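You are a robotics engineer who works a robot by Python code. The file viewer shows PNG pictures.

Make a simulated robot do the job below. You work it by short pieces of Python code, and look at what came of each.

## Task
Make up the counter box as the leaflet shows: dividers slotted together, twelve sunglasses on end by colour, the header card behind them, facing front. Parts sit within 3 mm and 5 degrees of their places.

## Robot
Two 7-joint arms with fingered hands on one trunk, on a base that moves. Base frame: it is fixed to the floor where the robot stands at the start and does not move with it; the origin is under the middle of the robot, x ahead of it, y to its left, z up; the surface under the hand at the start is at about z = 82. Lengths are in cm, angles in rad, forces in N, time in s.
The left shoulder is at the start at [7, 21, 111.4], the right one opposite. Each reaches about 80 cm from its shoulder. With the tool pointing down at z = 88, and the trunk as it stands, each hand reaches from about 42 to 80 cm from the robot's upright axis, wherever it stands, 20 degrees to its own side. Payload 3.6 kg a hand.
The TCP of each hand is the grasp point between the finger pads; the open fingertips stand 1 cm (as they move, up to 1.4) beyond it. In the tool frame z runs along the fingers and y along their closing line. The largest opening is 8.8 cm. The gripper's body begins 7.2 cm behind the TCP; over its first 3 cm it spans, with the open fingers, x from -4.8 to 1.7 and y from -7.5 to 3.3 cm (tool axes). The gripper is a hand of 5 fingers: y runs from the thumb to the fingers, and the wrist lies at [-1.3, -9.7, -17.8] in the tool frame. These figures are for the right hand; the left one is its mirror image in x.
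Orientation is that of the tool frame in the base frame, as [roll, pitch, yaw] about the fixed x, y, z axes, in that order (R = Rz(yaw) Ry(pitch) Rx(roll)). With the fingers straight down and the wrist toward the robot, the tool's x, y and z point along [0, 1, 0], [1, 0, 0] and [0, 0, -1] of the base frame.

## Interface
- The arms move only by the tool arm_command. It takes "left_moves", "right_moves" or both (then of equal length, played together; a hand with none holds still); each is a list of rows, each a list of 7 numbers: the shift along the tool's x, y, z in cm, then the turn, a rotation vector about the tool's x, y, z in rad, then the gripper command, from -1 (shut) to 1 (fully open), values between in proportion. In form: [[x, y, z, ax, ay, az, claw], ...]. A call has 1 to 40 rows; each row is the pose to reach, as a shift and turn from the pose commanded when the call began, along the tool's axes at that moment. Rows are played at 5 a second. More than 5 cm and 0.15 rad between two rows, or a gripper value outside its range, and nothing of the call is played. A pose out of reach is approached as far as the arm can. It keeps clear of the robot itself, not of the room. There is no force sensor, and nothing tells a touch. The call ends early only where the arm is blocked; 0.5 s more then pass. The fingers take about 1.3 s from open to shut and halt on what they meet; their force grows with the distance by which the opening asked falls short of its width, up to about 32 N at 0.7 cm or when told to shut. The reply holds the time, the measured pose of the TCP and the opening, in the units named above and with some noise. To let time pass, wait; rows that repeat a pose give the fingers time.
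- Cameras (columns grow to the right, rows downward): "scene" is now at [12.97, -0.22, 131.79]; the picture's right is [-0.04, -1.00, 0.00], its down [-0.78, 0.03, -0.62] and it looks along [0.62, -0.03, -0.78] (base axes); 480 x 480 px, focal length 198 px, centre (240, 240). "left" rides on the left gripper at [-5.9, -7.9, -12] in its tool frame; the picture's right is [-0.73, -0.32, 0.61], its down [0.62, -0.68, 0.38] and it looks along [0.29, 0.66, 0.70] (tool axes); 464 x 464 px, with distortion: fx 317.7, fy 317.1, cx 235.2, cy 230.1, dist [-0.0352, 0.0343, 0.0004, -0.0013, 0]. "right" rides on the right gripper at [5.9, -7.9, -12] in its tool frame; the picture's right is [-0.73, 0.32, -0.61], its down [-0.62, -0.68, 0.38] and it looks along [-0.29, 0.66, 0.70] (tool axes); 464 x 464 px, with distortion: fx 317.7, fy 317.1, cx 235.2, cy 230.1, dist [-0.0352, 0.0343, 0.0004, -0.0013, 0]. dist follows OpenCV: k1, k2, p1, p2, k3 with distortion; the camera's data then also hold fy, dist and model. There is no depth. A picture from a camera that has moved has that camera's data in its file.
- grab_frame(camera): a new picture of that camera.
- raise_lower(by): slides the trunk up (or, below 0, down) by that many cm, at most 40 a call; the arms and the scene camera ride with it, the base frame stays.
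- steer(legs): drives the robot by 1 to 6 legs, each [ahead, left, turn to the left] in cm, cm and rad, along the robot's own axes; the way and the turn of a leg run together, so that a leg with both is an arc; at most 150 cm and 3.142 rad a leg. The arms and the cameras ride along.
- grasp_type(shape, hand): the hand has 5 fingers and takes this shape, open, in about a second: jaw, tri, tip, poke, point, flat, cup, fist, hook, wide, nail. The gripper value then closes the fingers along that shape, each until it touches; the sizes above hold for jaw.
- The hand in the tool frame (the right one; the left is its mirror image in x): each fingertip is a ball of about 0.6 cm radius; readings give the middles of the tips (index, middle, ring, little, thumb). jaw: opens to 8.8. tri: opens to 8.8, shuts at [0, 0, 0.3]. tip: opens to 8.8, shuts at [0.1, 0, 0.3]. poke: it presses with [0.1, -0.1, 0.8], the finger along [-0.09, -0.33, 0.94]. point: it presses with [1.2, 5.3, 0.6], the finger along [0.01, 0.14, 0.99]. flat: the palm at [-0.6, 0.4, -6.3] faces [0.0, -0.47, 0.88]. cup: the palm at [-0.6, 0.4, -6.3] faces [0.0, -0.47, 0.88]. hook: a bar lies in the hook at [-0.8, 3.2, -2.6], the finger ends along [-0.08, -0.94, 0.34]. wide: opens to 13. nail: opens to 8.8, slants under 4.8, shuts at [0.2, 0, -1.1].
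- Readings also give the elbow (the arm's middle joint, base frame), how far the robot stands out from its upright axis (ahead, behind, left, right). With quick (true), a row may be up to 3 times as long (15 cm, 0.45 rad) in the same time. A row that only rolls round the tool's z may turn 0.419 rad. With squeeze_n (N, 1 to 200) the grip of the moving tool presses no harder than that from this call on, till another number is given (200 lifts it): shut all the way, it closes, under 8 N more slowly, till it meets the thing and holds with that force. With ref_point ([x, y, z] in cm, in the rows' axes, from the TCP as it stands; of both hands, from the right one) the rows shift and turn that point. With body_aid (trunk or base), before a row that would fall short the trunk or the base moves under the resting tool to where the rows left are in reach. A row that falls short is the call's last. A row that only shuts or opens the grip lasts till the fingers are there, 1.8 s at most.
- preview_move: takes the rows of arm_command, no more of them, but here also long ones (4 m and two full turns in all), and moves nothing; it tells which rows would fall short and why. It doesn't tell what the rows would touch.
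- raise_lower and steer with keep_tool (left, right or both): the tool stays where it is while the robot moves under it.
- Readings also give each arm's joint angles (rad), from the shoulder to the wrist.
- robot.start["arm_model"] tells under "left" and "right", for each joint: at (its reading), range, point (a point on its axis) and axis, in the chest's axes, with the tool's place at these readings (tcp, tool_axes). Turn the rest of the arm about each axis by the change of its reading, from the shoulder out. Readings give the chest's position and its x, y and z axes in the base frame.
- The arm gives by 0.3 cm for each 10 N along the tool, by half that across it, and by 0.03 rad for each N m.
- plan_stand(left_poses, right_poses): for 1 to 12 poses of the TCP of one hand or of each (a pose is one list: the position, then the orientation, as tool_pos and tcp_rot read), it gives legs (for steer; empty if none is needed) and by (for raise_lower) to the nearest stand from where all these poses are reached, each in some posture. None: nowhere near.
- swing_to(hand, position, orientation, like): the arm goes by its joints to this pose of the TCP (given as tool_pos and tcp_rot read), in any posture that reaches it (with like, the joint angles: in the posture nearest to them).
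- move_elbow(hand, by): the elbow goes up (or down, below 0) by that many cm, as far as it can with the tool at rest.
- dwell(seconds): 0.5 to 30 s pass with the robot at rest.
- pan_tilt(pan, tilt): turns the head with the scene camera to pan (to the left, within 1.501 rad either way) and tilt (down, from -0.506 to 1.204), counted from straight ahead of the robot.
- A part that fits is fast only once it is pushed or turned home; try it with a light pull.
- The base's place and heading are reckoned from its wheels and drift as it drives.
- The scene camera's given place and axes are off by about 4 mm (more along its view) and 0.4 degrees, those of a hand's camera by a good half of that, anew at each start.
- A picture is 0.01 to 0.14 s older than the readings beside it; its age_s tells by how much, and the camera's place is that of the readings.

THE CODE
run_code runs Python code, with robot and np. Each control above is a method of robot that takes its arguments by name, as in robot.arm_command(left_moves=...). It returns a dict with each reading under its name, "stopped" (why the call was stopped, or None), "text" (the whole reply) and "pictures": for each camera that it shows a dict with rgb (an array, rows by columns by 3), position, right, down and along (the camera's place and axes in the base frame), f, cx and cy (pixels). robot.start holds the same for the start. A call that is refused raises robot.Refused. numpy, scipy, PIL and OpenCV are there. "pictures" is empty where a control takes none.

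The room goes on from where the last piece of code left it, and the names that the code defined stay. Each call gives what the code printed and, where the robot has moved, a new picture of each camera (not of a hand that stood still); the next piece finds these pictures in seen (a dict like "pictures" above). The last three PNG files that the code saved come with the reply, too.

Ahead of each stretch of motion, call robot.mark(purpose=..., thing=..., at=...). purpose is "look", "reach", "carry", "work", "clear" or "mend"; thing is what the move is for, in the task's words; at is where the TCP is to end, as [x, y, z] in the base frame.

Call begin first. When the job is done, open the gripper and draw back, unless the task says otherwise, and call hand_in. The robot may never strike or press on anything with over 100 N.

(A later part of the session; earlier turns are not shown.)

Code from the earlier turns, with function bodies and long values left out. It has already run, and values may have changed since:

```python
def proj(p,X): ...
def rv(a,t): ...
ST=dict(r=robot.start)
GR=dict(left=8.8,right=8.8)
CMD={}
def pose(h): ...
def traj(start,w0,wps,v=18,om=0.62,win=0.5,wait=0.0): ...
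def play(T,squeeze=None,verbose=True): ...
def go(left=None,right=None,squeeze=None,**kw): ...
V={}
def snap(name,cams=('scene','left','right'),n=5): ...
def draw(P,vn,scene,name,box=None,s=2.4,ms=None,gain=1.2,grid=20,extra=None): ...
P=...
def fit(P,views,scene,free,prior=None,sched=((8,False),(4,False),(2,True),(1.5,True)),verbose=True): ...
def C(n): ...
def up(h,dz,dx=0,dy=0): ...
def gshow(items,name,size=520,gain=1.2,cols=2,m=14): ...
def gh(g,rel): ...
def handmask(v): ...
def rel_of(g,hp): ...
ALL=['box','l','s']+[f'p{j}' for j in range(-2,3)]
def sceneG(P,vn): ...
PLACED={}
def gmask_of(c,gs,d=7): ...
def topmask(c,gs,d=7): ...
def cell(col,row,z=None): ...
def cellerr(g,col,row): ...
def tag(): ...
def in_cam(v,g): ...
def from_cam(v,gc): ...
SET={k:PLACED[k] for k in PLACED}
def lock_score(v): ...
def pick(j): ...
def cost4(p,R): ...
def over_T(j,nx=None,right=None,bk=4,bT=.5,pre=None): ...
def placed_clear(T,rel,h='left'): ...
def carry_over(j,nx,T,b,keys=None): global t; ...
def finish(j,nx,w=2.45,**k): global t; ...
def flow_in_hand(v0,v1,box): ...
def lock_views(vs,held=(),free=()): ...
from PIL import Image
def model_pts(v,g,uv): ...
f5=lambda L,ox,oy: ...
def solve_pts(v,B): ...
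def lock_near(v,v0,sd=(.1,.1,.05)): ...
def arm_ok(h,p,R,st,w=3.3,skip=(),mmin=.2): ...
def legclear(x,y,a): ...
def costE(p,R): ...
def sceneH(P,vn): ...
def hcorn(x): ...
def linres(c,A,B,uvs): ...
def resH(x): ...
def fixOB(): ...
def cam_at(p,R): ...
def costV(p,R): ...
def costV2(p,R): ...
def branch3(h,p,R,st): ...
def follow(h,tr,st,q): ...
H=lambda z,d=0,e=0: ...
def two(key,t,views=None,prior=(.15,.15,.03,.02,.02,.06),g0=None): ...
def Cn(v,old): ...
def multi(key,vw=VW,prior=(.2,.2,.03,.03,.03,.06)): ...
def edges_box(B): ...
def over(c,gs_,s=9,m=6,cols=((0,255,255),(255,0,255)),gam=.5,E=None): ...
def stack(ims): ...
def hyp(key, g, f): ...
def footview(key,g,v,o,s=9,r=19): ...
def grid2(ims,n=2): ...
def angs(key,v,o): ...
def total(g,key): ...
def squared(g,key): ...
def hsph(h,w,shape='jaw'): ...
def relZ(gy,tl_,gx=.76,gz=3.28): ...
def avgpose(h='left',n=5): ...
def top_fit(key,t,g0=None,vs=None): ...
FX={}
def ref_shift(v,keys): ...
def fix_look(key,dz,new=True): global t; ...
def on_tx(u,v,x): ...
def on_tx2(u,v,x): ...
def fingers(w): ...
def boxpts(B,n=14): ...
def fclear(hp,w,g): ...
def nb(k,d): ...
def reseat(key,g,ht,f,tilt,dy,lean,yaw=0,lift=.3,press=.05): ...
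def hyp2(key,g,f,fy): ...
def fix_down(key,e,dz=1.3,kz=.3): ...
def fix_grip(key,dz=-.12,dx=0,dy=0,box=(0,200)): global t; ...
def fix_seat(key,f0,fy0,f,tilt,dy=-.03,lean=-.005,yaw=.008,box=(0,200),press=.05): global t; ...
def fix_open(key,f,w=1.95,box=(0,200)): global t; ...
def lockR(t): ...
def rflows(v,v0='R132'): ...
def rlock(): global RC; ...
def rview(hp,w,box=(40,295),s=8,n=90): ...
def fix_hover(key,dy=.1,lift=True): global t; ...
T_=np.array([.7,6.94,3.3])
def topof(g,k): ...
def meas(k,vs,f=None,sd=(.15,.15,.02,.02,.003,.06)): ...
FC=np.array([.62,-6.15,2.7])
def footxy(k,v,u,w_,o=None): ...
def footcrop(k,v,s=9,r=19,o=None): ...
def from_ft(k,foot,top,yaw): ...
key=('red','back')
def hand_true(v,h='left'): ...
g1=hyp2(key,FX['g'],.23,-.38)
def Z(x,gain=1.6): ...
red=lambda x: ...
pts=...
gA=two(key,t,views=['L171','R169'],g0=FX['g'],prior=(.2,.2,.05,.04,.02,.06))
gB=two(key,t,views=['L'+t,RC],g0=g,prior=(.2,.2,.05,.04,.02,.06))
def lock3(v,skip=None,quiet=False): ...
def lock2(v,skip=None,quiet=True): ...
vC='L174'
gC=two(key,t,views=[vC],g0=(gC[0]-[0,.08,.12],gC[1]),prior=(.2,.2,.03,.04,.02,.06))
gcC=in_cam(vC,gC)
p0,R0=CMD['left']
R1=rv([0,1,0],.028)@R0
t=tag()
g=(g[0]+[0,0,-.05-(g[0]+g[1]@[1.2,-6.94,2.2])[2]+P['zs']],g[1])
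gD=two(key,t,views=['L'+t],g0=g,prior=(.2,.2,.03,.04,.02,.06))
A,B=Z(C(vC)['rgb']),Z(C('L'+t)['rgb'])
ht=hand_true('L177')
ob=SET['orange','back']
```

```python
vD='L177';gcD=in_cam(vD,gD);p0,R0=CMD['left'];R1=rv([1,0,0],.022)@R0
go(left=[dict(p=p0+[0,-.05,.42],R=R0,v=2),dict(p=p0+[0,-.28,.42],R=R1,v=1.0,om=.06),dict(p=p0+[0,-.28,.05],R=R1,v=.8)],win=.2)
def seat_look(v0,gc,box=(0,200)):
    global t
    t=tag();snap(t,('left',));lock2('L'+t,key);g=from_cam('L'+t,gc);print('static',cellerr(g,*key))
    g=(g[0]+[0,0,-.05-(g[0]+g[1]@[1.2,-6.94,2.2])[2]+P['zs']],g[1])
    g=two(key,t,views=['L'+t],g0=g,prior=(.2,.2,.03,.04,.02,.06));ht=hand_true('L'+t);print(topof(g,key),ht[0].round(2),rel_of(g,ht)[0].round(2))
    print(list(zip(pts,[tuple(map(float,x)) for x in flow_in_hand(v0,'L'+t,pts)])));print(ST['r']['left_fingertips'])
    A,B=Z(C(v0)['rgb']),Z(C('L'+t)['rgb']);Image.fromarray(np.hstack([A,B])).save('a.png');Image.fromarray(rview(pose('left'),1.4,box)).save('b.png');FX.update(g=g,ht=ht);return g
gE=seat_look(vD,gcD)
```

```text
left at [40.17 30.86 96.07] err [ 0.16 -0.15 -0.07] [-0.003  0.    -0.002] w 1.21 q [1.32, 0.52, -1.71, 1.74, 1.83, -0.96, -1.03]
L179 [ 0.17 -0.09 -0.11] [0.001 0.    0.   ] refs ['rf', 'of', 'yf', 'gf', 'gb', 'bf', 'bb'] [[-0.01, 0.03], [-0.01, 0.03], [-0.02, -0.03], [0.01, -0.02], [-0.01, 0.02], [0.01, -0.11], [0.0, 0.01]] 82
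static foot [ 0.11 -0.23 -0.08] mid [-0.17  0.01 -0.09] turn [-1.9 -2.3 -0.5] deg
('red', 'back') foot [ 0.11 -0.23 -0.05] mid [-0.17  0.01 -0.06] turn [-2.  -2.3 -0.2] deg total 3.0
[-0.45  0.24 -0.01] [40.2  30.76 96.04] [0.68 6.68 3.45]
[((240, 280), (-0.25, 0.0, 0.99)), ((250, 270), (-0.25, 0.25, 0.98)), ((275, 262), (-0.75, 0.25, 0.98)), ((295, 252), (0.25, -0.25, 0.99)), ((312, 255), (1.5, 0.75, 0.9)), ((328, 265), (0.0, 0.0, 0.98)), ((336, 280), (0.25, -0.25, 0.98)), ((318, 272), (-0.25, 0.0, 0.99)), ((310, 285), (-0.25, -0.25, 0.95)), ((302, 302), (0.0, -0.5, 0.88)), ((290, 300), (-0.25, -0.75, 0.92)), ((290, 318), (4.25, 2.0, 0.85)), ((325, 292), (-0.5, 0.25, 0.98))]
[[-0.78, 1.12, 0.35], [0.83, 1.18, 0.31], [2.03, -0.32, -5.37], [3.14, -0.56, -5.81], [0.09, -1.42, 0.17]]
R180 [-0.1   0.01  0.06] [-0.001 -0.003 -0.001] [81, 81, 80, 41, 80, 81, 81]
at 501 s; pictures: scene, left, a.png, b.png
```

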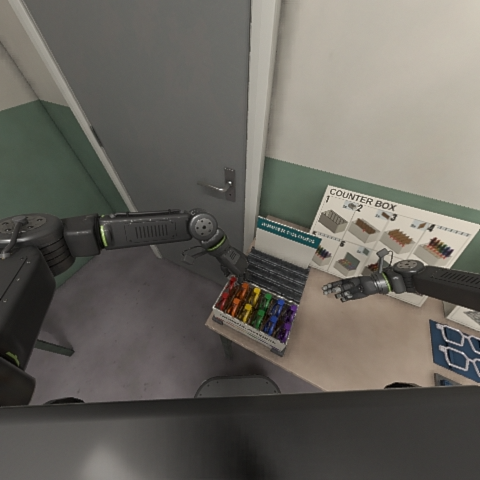

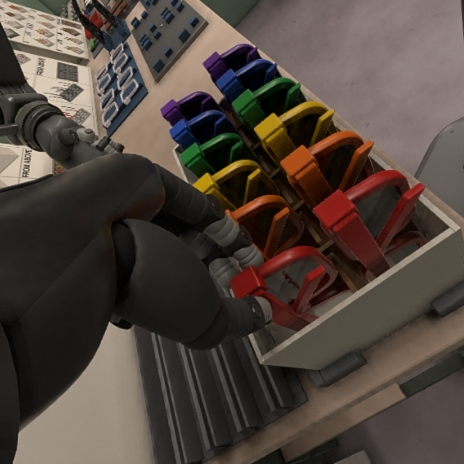

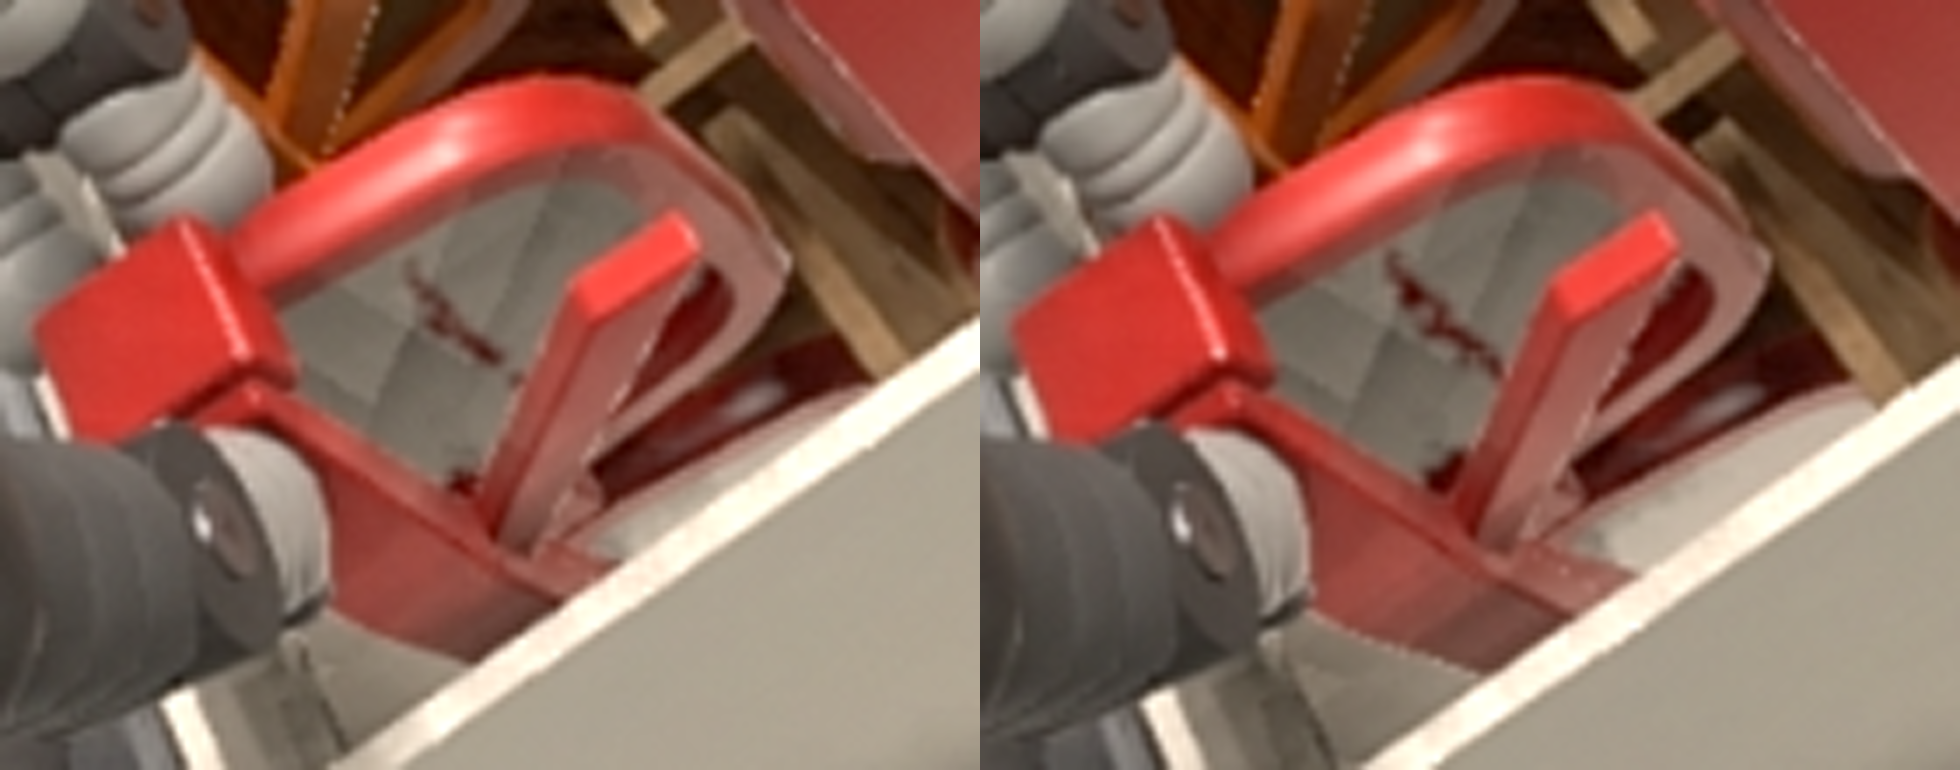

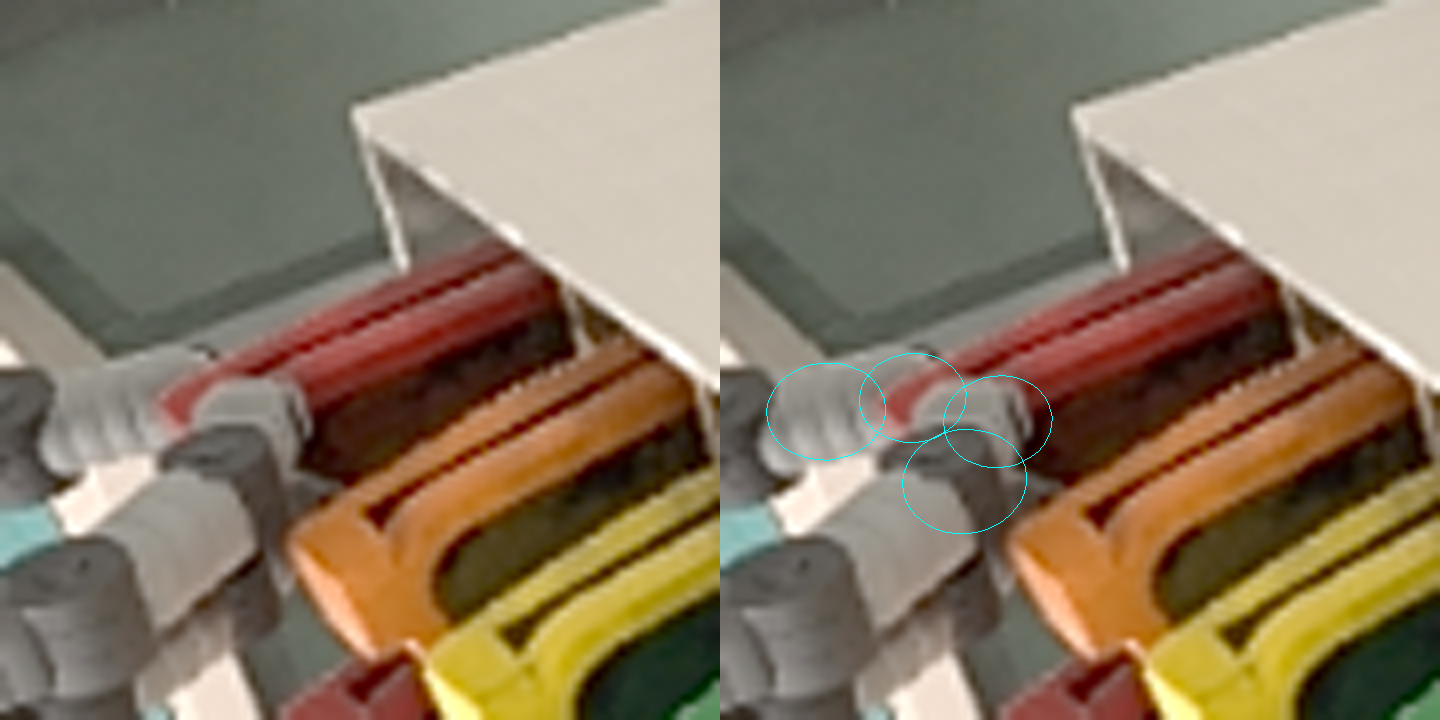

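```python
play({'left':[(*CMD['left'],1.62)]},squeeze=5)
t=tag();snap(t,('left',));lock2('L'+t,key)
g=two(key,t,views=['L'+t],g0=gE,prior=(.2,.2,.03,.04,.02,.06));print(topof(g,key));SET[key]=PLACED[key]=g
gshow([('L'+t,*g)],'a.png',m=25,gain=1.5);Image.fromarray(rview(pose('left'),1.6,(0,200))).save('b.png')
meas(('orange','back'),['L'+t,RC],sd=(.15,.15,.03,.008,.003,.06))
```

```text
left at [40.05 30.83 96.14] err [ 0.04 -0.18  0.  ] [-0.001  0.001 -0.002] w 1.46 q [1.31, 0.52, -1.71, 1.74, 1.83, -0.96, -1.03]
L181 [ 0.15 -0.06 -0.12] [ 0. -0.  0.] refs ['rf', 'of', 'yf', 'gf', 'gb', 'bf', 'bb'] [[-0.01, 0.01], [-0.0, 0.02], [-0.02, -0.03], [0.01, -0.02], [0.0, 0.01], [0.02, -0.09], [-0.01, 0.02]] 85
('red', 'back') foot [ 0.14 -0.23 -0.05] mid [-0.15  0.02 -0.06] turn [-2.1 -2.4  0.1] deg total 3.2
[-0.44  0.28 -0.  ]
R182 [-0.1   0.05  0.07] [-0.002 -0.002 -0.002] [87, 87, 87, 87, 87, 87, 87]
('orange', 'back') ['L181', 'R182'] foot [ 0.31 -0.11 -0.03] mid [-0.2  -0.1  -0.04] turn [-0.1 -4.2 -0.1] deg top [-0.71 -0.08]
at 502 s; pictures: scene, a.png, b.png
```

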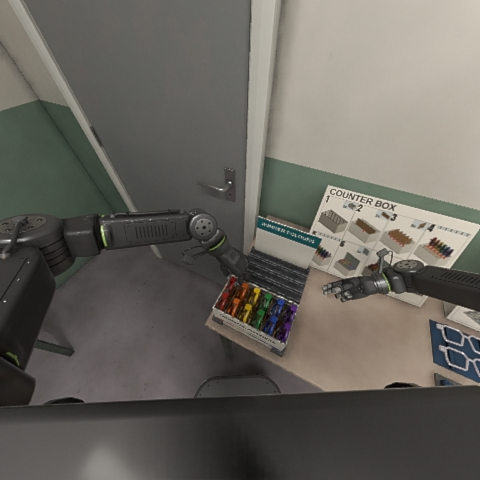

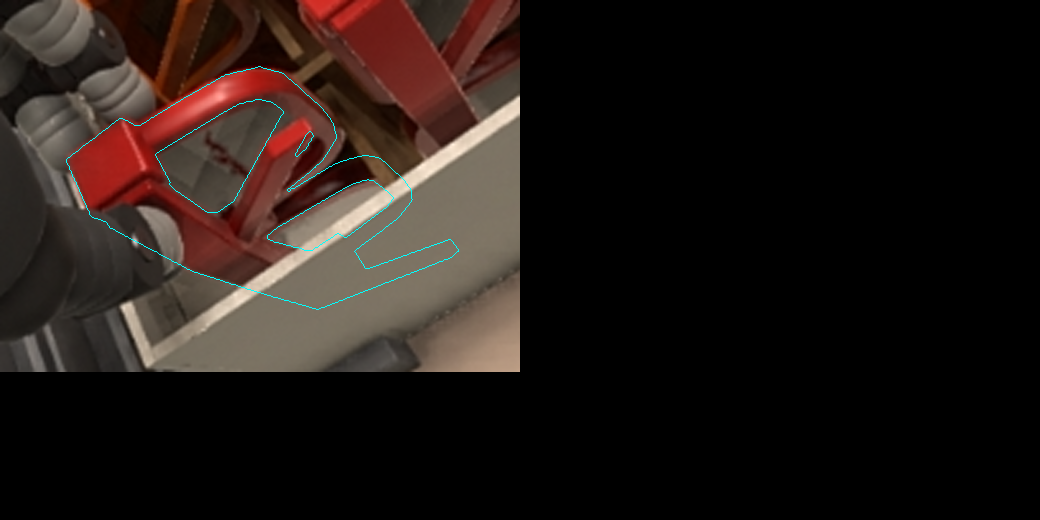

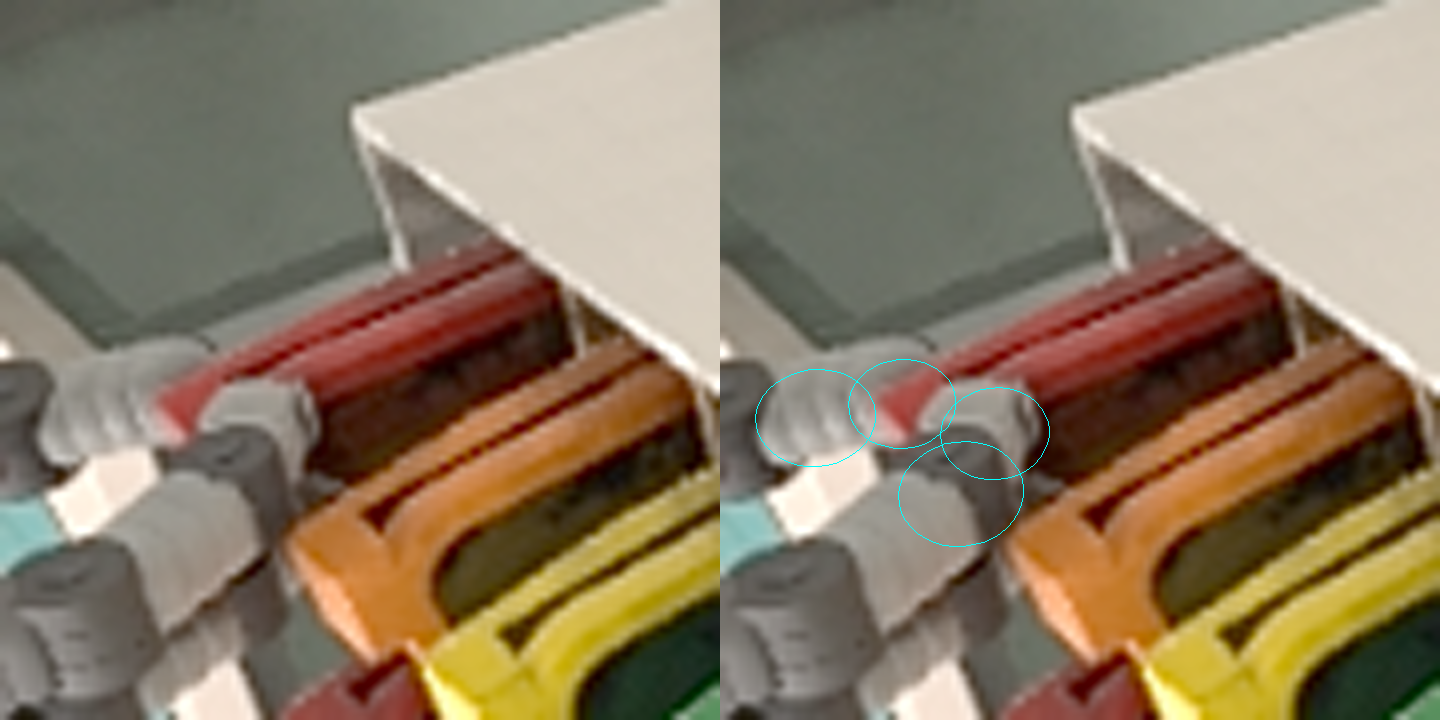

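```python
key=('green','back');relY=relZ(6.85,-.04,.82,3.33);WF=2.06
hp=gh(squared(SET[key],key),relY);R0=CMD['left'][1];print(hp[0].round(2),hp[1].round(3))
w=[dict(p=up('left',.5,0,.05),R=R0,v=1.5),dict(p=up('left',1.3,0,.05),R=R0,v=4),dict(p=up('left',2.),R=R0,v=9),dict(p=hp[0]+[-.13,4.6,2.],R=hp[1],w=WF,v=12)]
TL=traj(CMD['left'],GR['left'],w,win=.3)
print('clear',[min(min(fclear(x[:2],max(x[2]-.1,1.5),g_)) for g_ in SET.values()) for x in TL])
robot.mark(purpose='mend',thing='green sunglasses',at=hp[0].round(1).tolist())
play({'left':TL})
t=tag();snap(t,('left',));v='L'+t;lock2(v,('red','back'))
ims=[footcrop(k,v) for k in[('red','back'),('orange','back'),('red','front'),('orange','front'),('yellow','front')]]
grid2(ims,2)
```

```text
[39.8  19.81 96.21] [[ 0.996  0.002  0.094]
 [ 0.005 -0.999 -0.039]
 [ 0.093  0.04  -0.995]]
clear [-0.2, -0.22, -0.18, 0.61, 0.82, 1.1, 0.96, 0.99]
left at [39.79 24.19 98.14] err [ 0.12 -0.22 -0.07] [0.004 0.004 0.003] w 1.89 q [1.34, 0.46, -1.72, 1.87, 1.72, -0.82, -0.85]
L183 [ 0.02 -0.   -0.13] [ 0.     0.001 -0.   ] refs ['rf', 'of', 'ob', 'yf', 'gf', 'bf', 'pf'] [[-0.0, 0.04], [-0.03, 0.04], [-0.0, -0.1], [-0.02, -0.02], [0.03, -0.04], [0.03, -0.2], [0.01, 0.08]] 12
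at 504 s; pictures: scene, left
```

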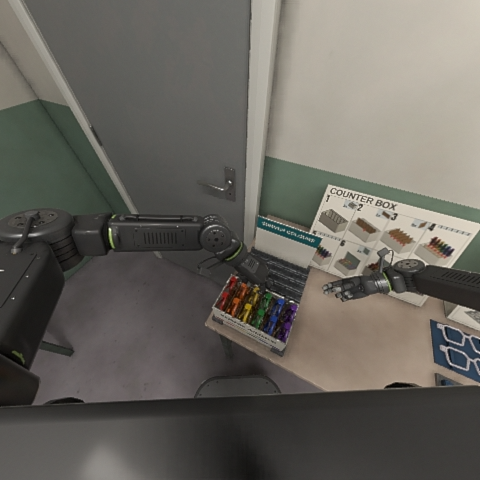

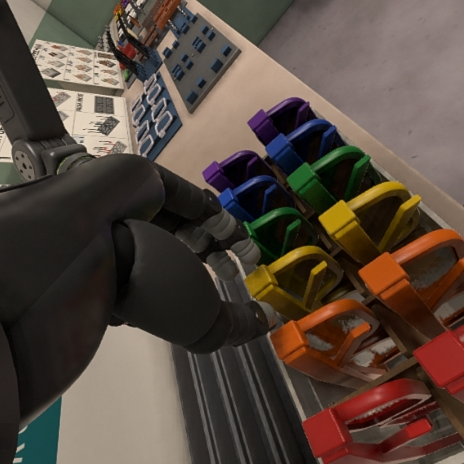

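```python
for k in SET: print(k,proj(C(v),(cell(*k)[0]+cell(*k)[1]@FC)[None])[0].round(0),end='; ')
ims=[footcrop(k,v) for k in[('red','back'),('orange','back')]]
Image.fromarray(np.vstack(ims)).save('a.png')
draw(P,v,sceneG,'b.png',(240,200,464,464),4,gain=1.6)
for k in[('red','back'),('orange','back')]: g=meas(k,[v])
```

```text
('orange', 'back') [389. 362.]; ('yellow', 'back') [361. 320.]; ('green', 'back') [338. 285.]; ('blue', 'back') [319. 256.]; ('purple', 'back') [302. 231.]; ('red', 'back') [423. 414.]; ('red', 'front') [503. 374.]; ('orange', 'front') [455. 322.]; ('yellow', 'front') [418. 280.]; ('green', 'front') [388. 247.]; ('blue', 'front') [363. 219.]; ('purple', 'front') [342. 195.]; ('red', 'back') ['L183'] foot [ 0.16 -0.   -0.04] mid [-0.11  0.09 -0.05] turn [-0.7 -2.2 -3.9] deg top [-0.41  0.1 ]
('orange', 'back') ['L183'] foot [ 0.38 -0.13 -0.04] mid [-0.13 -0.14 -0.05] turn [-0.  -4.2  1.7] deg top [-0.63 -0.11]
at 504 s; pictures: a.png, b.png
```

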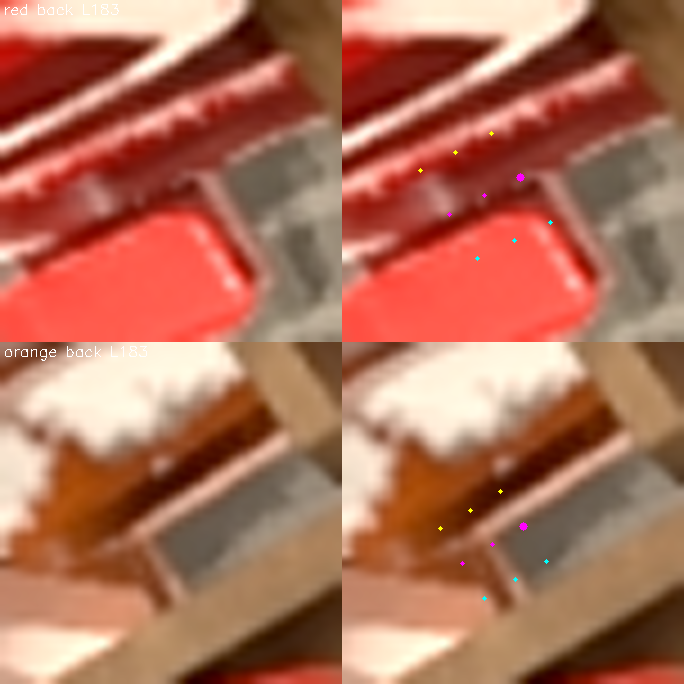

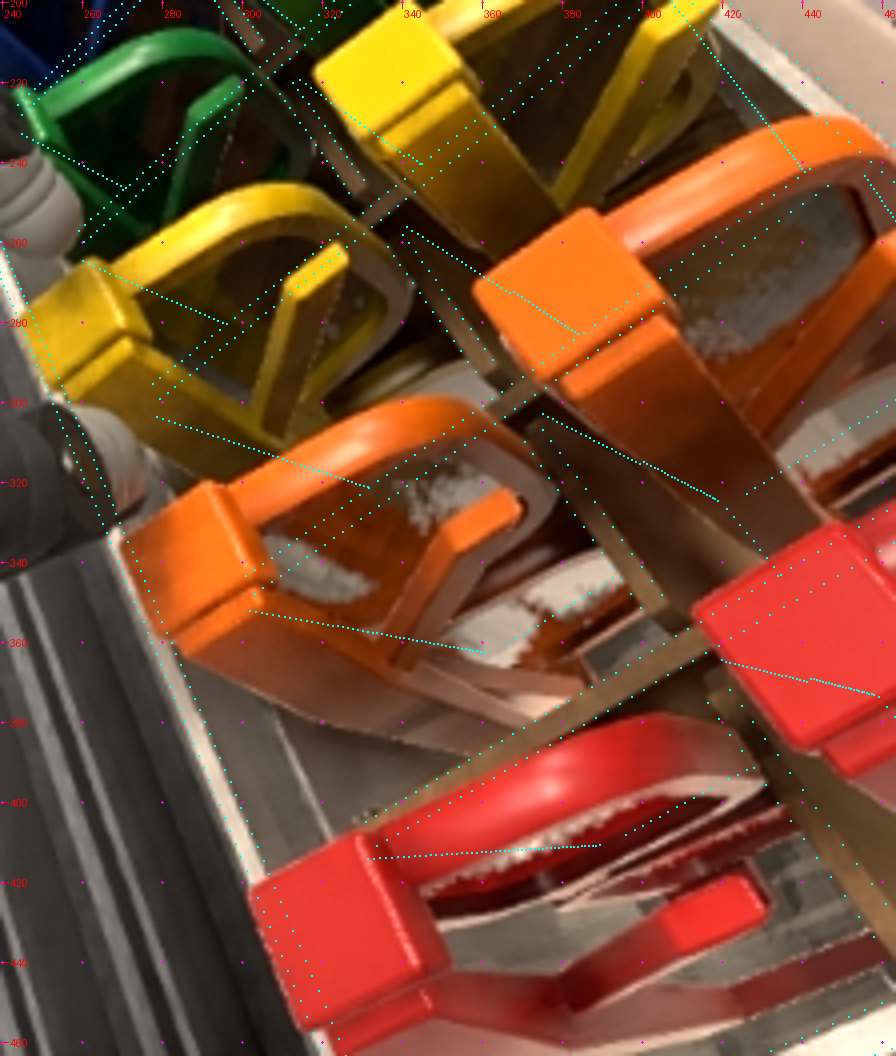

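```python
x_l2=[P[f'{v}_{i}'] for i in range(6)]
lock_views([v]);print(lock_score(v))
out=[]
for k in[('red','back'),('orange','back'),('yellow','back'),('orange','front'),('yellow','front')]:
    g=meas(k,[v]);out.append((v,*g))
gshow(out[:4],'a.png',m=6,gain=1.4)
draw(P,v,sceneG,'b.png',(240,200,464,464),4,gain=1.6)
Image.fromarray(np.vstack([footcrop(k,v) for k in[('red','back'),('orange','back')]])).save('c.png')
```

```text
L183 [-0.06  0.02 -0.06] [ 0.     0.001 -0.001] [12, 6, 3, 3, 12, 12, 12]
12.919461374459011
('red', 'back') ['L183'] foot [ 0.11  0.03 -0.04] mid [-0.15  0.1  -0.05] turn [-0.5 -2.2 -4.8] deg top [-0.46  0.08]
('orange', 'back') ['L183'] foot [ 0.34 -0.11 -0.03] mid [-0.17 -0.14 -0.05] turn [ 0.1 -4.2  2.1] deg top [-0.67 -0.12]
('yellow', 'back') ['L183'] foot [ 0.25 -0.27 -0.03] mid [-0.19 -0.26 -0.04] turn [-0.1 -3.6  2.3] deg top [-0.61 -0.21]
('orange', 'front') ['L183'] foot [ 0.4   0.01 -0.02] mid [-0.11  0.03 -0.04] turn [-0.1 -4.2 -0.9] deg top [-0.63  0.03]
('yellow', 'front') ['L183'] foot [ 0.12 -0.03 -0.05] mid [-0.22  0.01 -0.05] turn [-0.3 -2.8 -1.9] deg top [-0.58  0.02]
at 504 s; pictures: a.png, b.png, c.png
```

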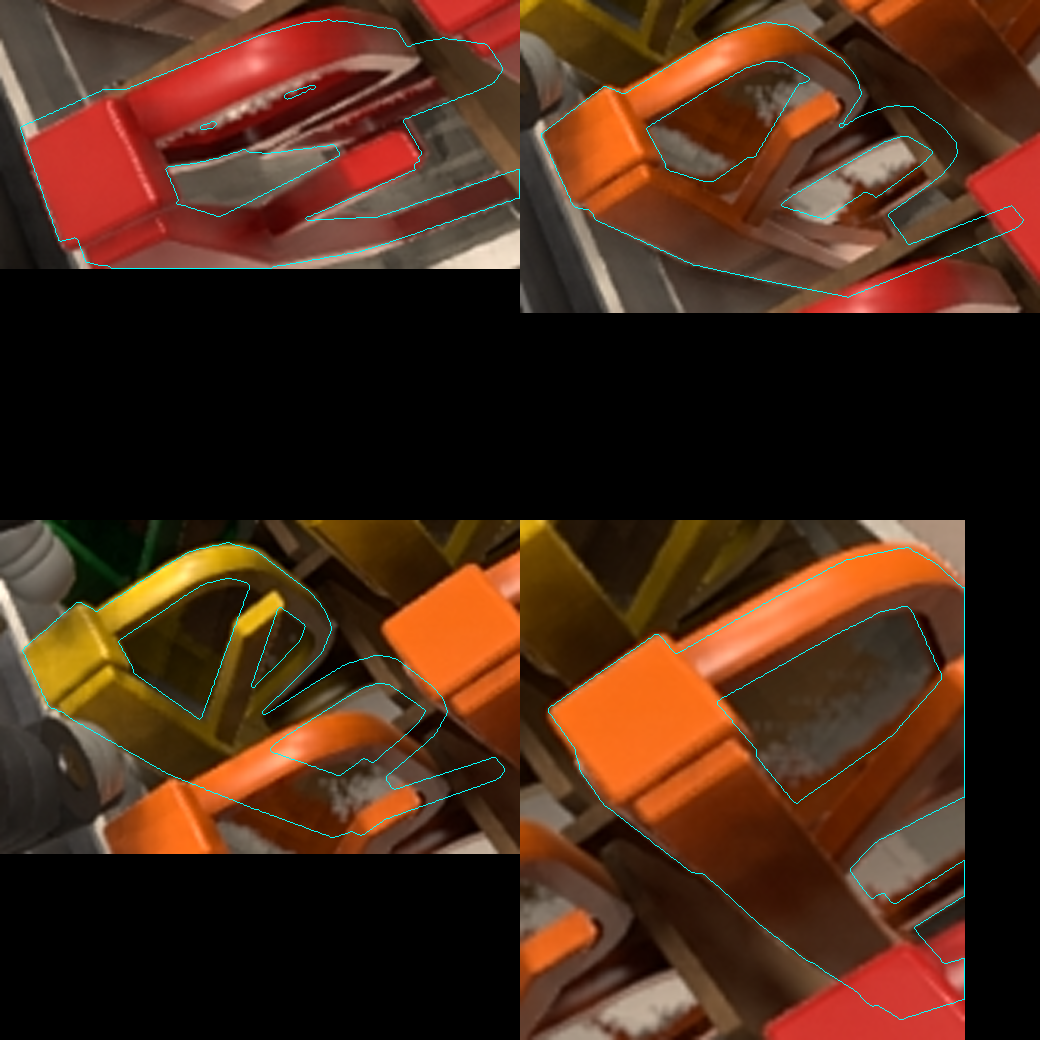

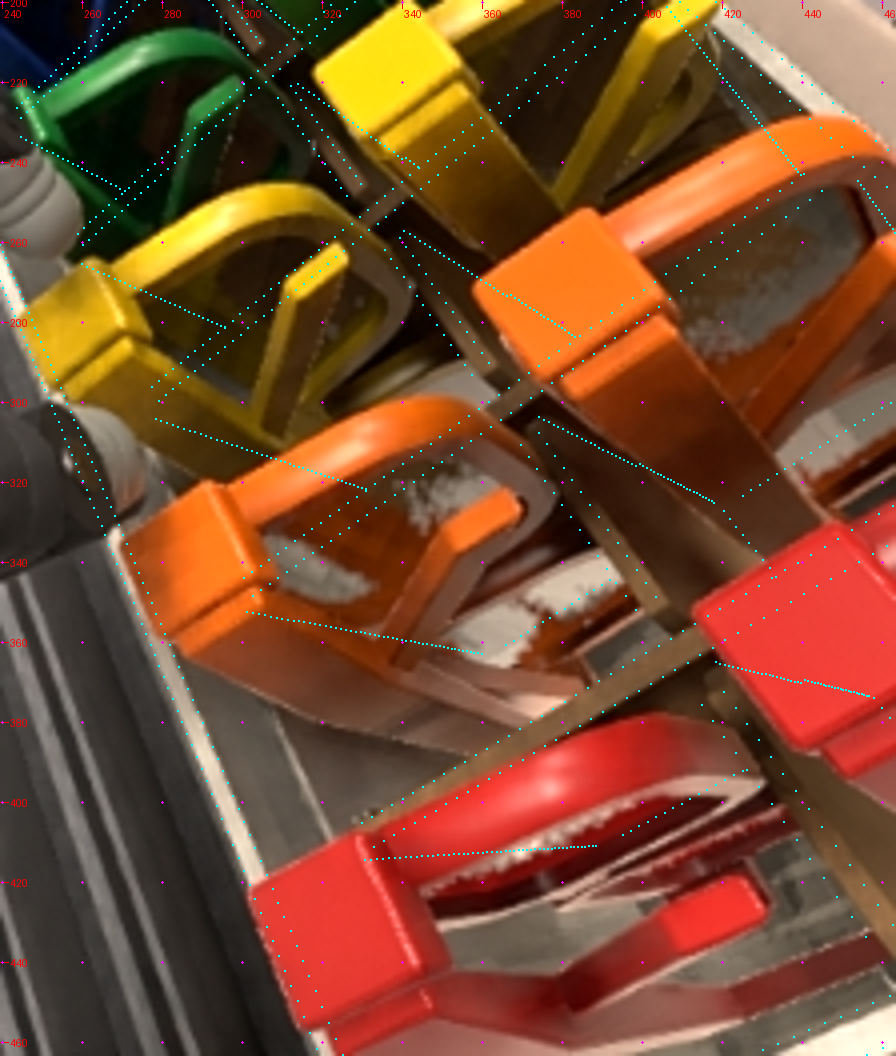

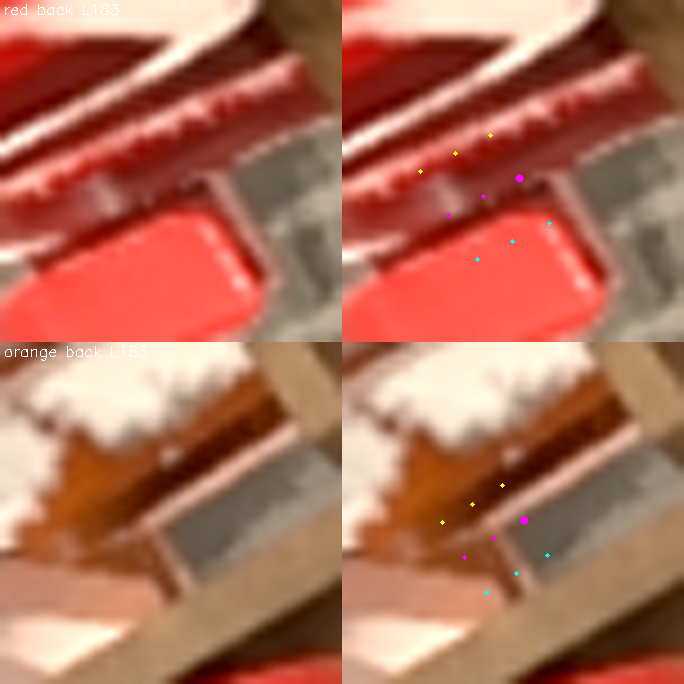

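```python
c0=C(v)['position'];print(c0.round(1))
near=[(n,V[n]['raw'][0].round(1).tolist()) for n in V if n[0]=='L' and n[1:].isdigit() and int(n[1:])>120 and np.linalg.norm(V[n]['raw'][0]-c0)<4.5]
print(near)
rlock()
for n,_ in near:
    for k in[('orange','back'),('yellow','back')]:
        try: meas(k,[n])
        except Exception as ex: print(n,k,'x')
for k in[('red','back'),('orange','back'),('yellow','back')]: meas(k,[v,RC])
```

```text
[ 32.9  32.7 109.3]
[('L150', [32.9, 28.5, 108.4]), ('L152', [33.3, 36.0, 108.4]), ('L154', [33.2, 36.1, 107.1]), ('L156', [33.2, 36.1, 107.0]), ('L158', [33.2, 36.1, 107.0]), ('L160', [33.3, 32.4, 108.3]), ('L183', [32.7, 32.6, 109.4])]
R184 [-0.09 -0.    0.07] [-0.001 -0.003 -0.001] [75, 76, 76, 42, 76, 76, 42]
('orange', 'back') ['L150'] foot [ 0.44 -0.1  -0.04] mid [-0.05  0.02 -0.06] turn [-0.9 -4.1 -3.7] deg top [-0.58  0.07]
('yellow', 'back') ['L150'] foot [ 0.33 -0.33 -0.03] mid [-0.11 -0.28 -0.04] turn [-0.4 -3.6  2.3] deg top [-0.53 -0.2 ]
('orange', 'back') ['L152'] foot [ 0.45 -0.04 -0.04] mid [-0.05  0.01 -0.05] turn [-0.3 -4.2 -1.8] deg top [-0.57  0.02]
('yellow', 'back') ['L152'] foot [ 0.28 -0.17 -0.02] mid [-0.16 -0.25 -0.04] turn [ 0.7 -3.6 -0.1] deg top [-0.6  -0.33]
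('orange', 'back') ['L154'] foot [ 0.47 -0.04 -0.03] mid [-0.04 -0.01 -0.05] turn [-0.3 -4.2 -1.7] deg top [-0.56  0.  ]
('yellow', 'back') ['L154'] foot [ 0.26 -0.17 -0.03] mid [-0.18 -0.24 -0.04] turn [ 0.6 -3.6  0.8] deg top [-0.62 -0.3 ]
('orange', 'back') ['L156'] foot [ 0.41 -0.19 -0.04] mid [-0.1  -0.1  -0.06] turn [-0.7 -4.2 -1.8] deg top [-0.62 -0.04]
('yellow', 'back') ['L156'] foot [ 0.26 -0.19 -0.02] mid [-0.18 -0.29 -0.04] turn [ 0.8 -3.6  0.6] deg top [-0.62 -0.38]
('orange', 'back') ['L158'] foot [ 0.39 -0.15 -0.03] mid [-0.11 -0.08 -0.05] turn [-0.5 -4.2 -2.5] deg top [-0.64 -0.06]
('yellow', 'back') ['L158'] foot [ 0.26 -0.18 -0.02] mid [-0.18 -0.28 -0.04] turn [ 0.9 -3.6  0.5] deg top [-0.62 -0.38]
('orange', 'back') ['L160'] foot [ 0.41 -0.15 -0.04] mid [-0.11 -0.09 -0.06] turn [-0.5 -4.2  0.9] deg top [-0.62 -0.02]
('yellow', 'back') ['L160'] foot [ 0.28 -0.28 -0.03] mid [-0.16 -0.25 -0.04] turn [-0.3 -3.6  2.1] deg top [-0.58 -0.19]
('orange', 'back') ['L183'] foot [ 0.34 -0.11 -0.03] mid [-0.17 -0.14 -0.05] turn [ 0.1 -4.2  2.1] deg top [-0.67 -0.12]
('yellow', 'back') ['L183'] foot [ 0.25 -0.27 -0.03] mid [-0.19 -0.26 -0.04] turn [-0.1 -3.6  2.3] deg top [-0.61 -0.21]
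('red', 'back') ['L183', 'R184'] foot [ 0.14  0.02 -0.04] mid [-0.13  0.12 -0.05] turn [-0.8 -2.3 -2.8] deg top [-0.43  0.17]
('orange', 'back') ['L183', 'R184'] foot [ 0.35 -0.12 -0.03] mid [-0.17 -0.14 -0.05] turn [ 0.1 -4.2  1.9] deg top [-0.66 -0.12]
('yellow', 'back') ['L183', 'R184'] foot [ 0.25 -0.27 -0.02] mid [-0.18 -0.26 -0.04] turn [-0.2 -3.6  2.4] deg top [-0.6 -0.2]
at 504 s; pictures: none, as the robot has not moved
```

```python
SET['red','back']=PLACED['red','back']=meas(('red','back'),[v,RC]);SET['orange','back']=PLACED['orange','back']=meas(('orange','back'),[v,RC])
v183=v
hp=gh(squared(SET[key],key),relY)
TL=traj(CMD['left'],GR['left'],[dict(p=hp[0]+[-.13,.15,2.],R=hp[1],v=10),dict(p=hp[0]+[-.13,.15,1.3],R=hp[1],v=6)],win=.3)
print('clear',[min(min(fclear(x[:2],2.,g_)) for g_ in SET.values()) for x in TL])
play({'left':TL});e=fix_look(key,1.3);v='L'+t
Image.fromarray(grid2([footcrop(k,v) for k in[('yellow','back'),('orange','back'),('yellow','front'),('green','front')]],2)).save('b.png')
for k in[('orange','back'),('yellow','back'),('yellow','front'),('green','back')]: meas(k,[v])
```

```text
('red', 'back') ['L183', 'R184'] foot [ 0.14  0.02 -0.04] mid [-0.13  0.12 -0.05] turn [-0.8 -2.3 -2.8] deg top [-0.43  0.17]
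('orange', 'back') ['L183', 'R184'] foot [ 0.35 -0.12 -0.03] mid [-0.17 -0.14 -0.05] turn [ 0.1 -4.2  1.9] deg top [-0.66 -0.12]
clear [1.0, 1.05, 0.92, 0.68, 0.48]
left at [39.8  19.8  97.46] err [ 0.13 -0.16 -0.05] [0.004 0.004 0.003] w 1.89 q [1.33, 0.34, -1.76, 1.86, 1.63, -0.77, -0.71]
L185 [ 0.05 -0.07 -0.02] [ 0. -0. -0.] refs ['ob', 'yf', 'yb', 'gf', 'bf', 'pf'] [[-0.0, -0.0], [-0.06, 0.02], [0.01, -0.07], [0.0, -0.0], [-0.0, -0.15], [0.01, 0.12]] 10
('green', 'back') foot [ 0.53 -0.03 -0.05] mid [-0.12 -0.04 -0.08] turn [ 0.1 -5.3  0.6] deg
to go [ 0.01  0.06 -0.03] true-cmd [ 0.15 -0.2   0.03] turn [-0.003 -0.002 -0.004]
('orange', 'back') ['L185'] foot [ 0.36 -0.19 -0.03] mid [-0.15 -0.15 -0.05] turn [-0.3 -4.2 -0. ] deg top [-0.67 -0.12]
('yellow', 'back') ['L185'] foot [ 0.29 -0.2  -0.03] mid [-0.15 -0.21 -0.04] turn [ 0.  -3.6  2.3] deg top [-0.58 -0.18]
('yellow', 'front') ['L185'] foot [ 0.15 -0.02 -0.05] mid [-0.18  0.05 -0.06] turn [-0.6 -2.8 -2.5] deg top [-0.54  0.09]
('green', 'back') ['L185'] foot [ 0.53 -0.07 -0.05] mid [-0.12 -0.06 -0.08] turn [-0.1 -5.4  0.7] deg top [-0.76 -0.04]
at 505 s; pictures: scene, left, a.png, b.png
```

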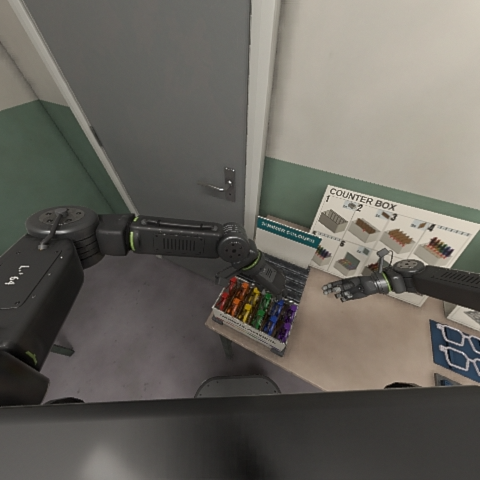

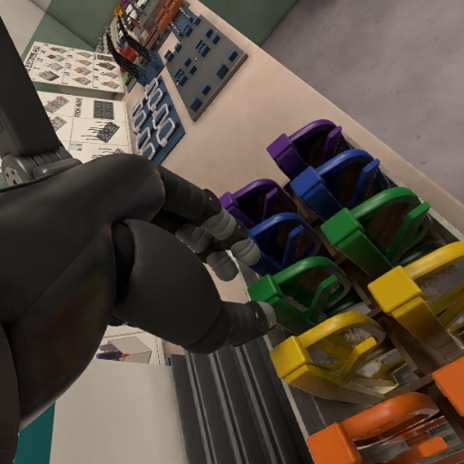

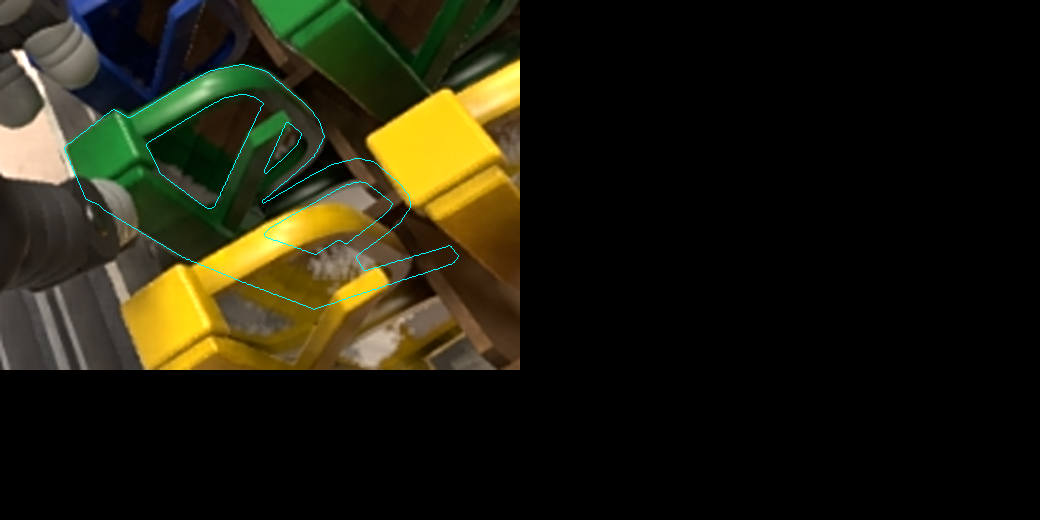

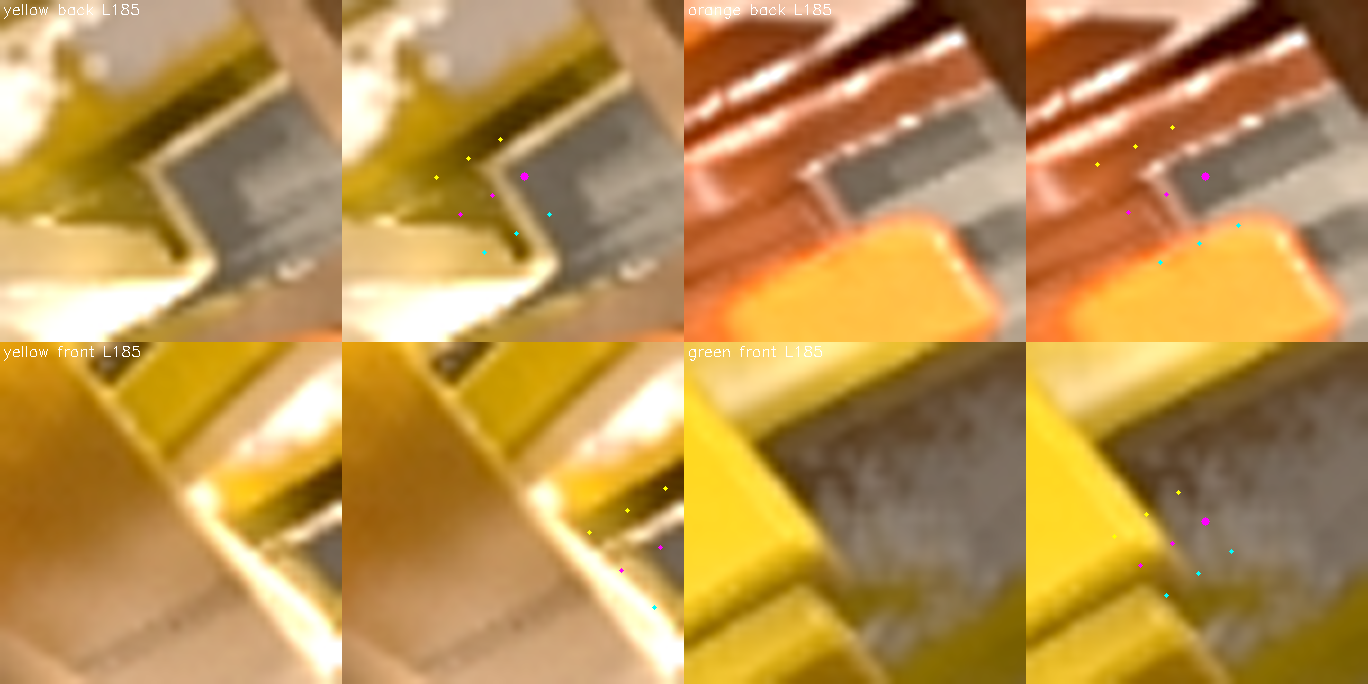

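```python
for k in[('yellow','back'),('yellow','front')]: SET[k]=PLACED[k]=meas(k,[v])
ht=FX['ht']
for dy in(-.1,0,.1):
    hp=(ht[0]+e*[1,1,1]+[0,dy,-1.3],ht[1]);print(dy,[fclear(hp,1.89,g_) for g_ in(nb(key,-1),FX['g'],nb(key,1))])
```

```text
('yellow', 'back') ['L185'] foot [ 0.29 -0.2  -0.03] mid [-0.15 -0.21 -0.04] turn [ 0.  -3.6  2.3] deg top [-0.58 -0.18]
('yellow', 'front') ['L185'] foot [ 0.15 -0.02 -0.05] mid [-0.18  0.05 -0.06] turn [-0.6 -2.8 -2.5] deg top [-0.54  0.09]
-0.1 [(3.66, 0.1), (0.2, 0.08), (0.08, 3.67)]
0 [(3.56, 0.03), (0.1, 0.17), (0.14, 3.77)]
0.1 [(3.46, -0.04), (0.0, 0.27), (0.2, 3.87)]
at 505 s; pictures: none, as the robot has not moved
```

```python
e=fix_down(key,np.array([.01,-.02,.03]),1.3,kz=.6)
Image.fromarray(rview(pose('left'),1.9,(35,270))).save('b.png')
meas(('yellow','back'),['L'+t]);
```

```text
left at [39.81 19.7  96.29] err [ 0.14 -0.24  0.06] [0.004 0.004 0.003] w 1.9 q [1.31, 0.34, -1.77, 1.84, 1.61, -0.76, -0.73]
L186 [ 0.08 -0.05 -0.02] [ 0.  0. -0.] refs ['yf', 'yb', 'gf', 'bf', 'pf'] [[0.01, 0.01], [0.02, 0.0], [-0.07, -0.02], [-0.03, -0.17], [0.0, 0.09]] 8
('green', 'back') foot [ 0.57 -0.05 -0.04] mid [-0.08 -0.07 -0.07] turn [ 0.1 -5.4 -0.2] deg
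to go [ 0.09  0.05 -0.1 ] true-cmd [ 0.09 -0.21  0.09] turn [-0.003 -0.004 -0.003]
[0.77 6.96 3.25] [(3.66, 0.16), (0.16, 0.15), (0.16, 3.7)] [[-0.83, 1.57, 0.41], [0.86, 1.7, 0.31], [2.16, -0.56, -4.69], [3.07, -0.72, -5.27], [-0.08, -1.72, 0.36]]
R187 [-0.1   0.06  0.07] [-0.002 -0.001 -0.002] [78, 78, 77, 76, 77, 77, 78]
('yellow', 'back') ['L186'] foot [ 0.31 -0.31 -0.02] mid [-0.13 -0.26 -0.04] turn [-0.5 -3.6  1.9] deg top [-0.56 -0.17]
at 506 s; pictures: scene, left, a.png, b.png
```

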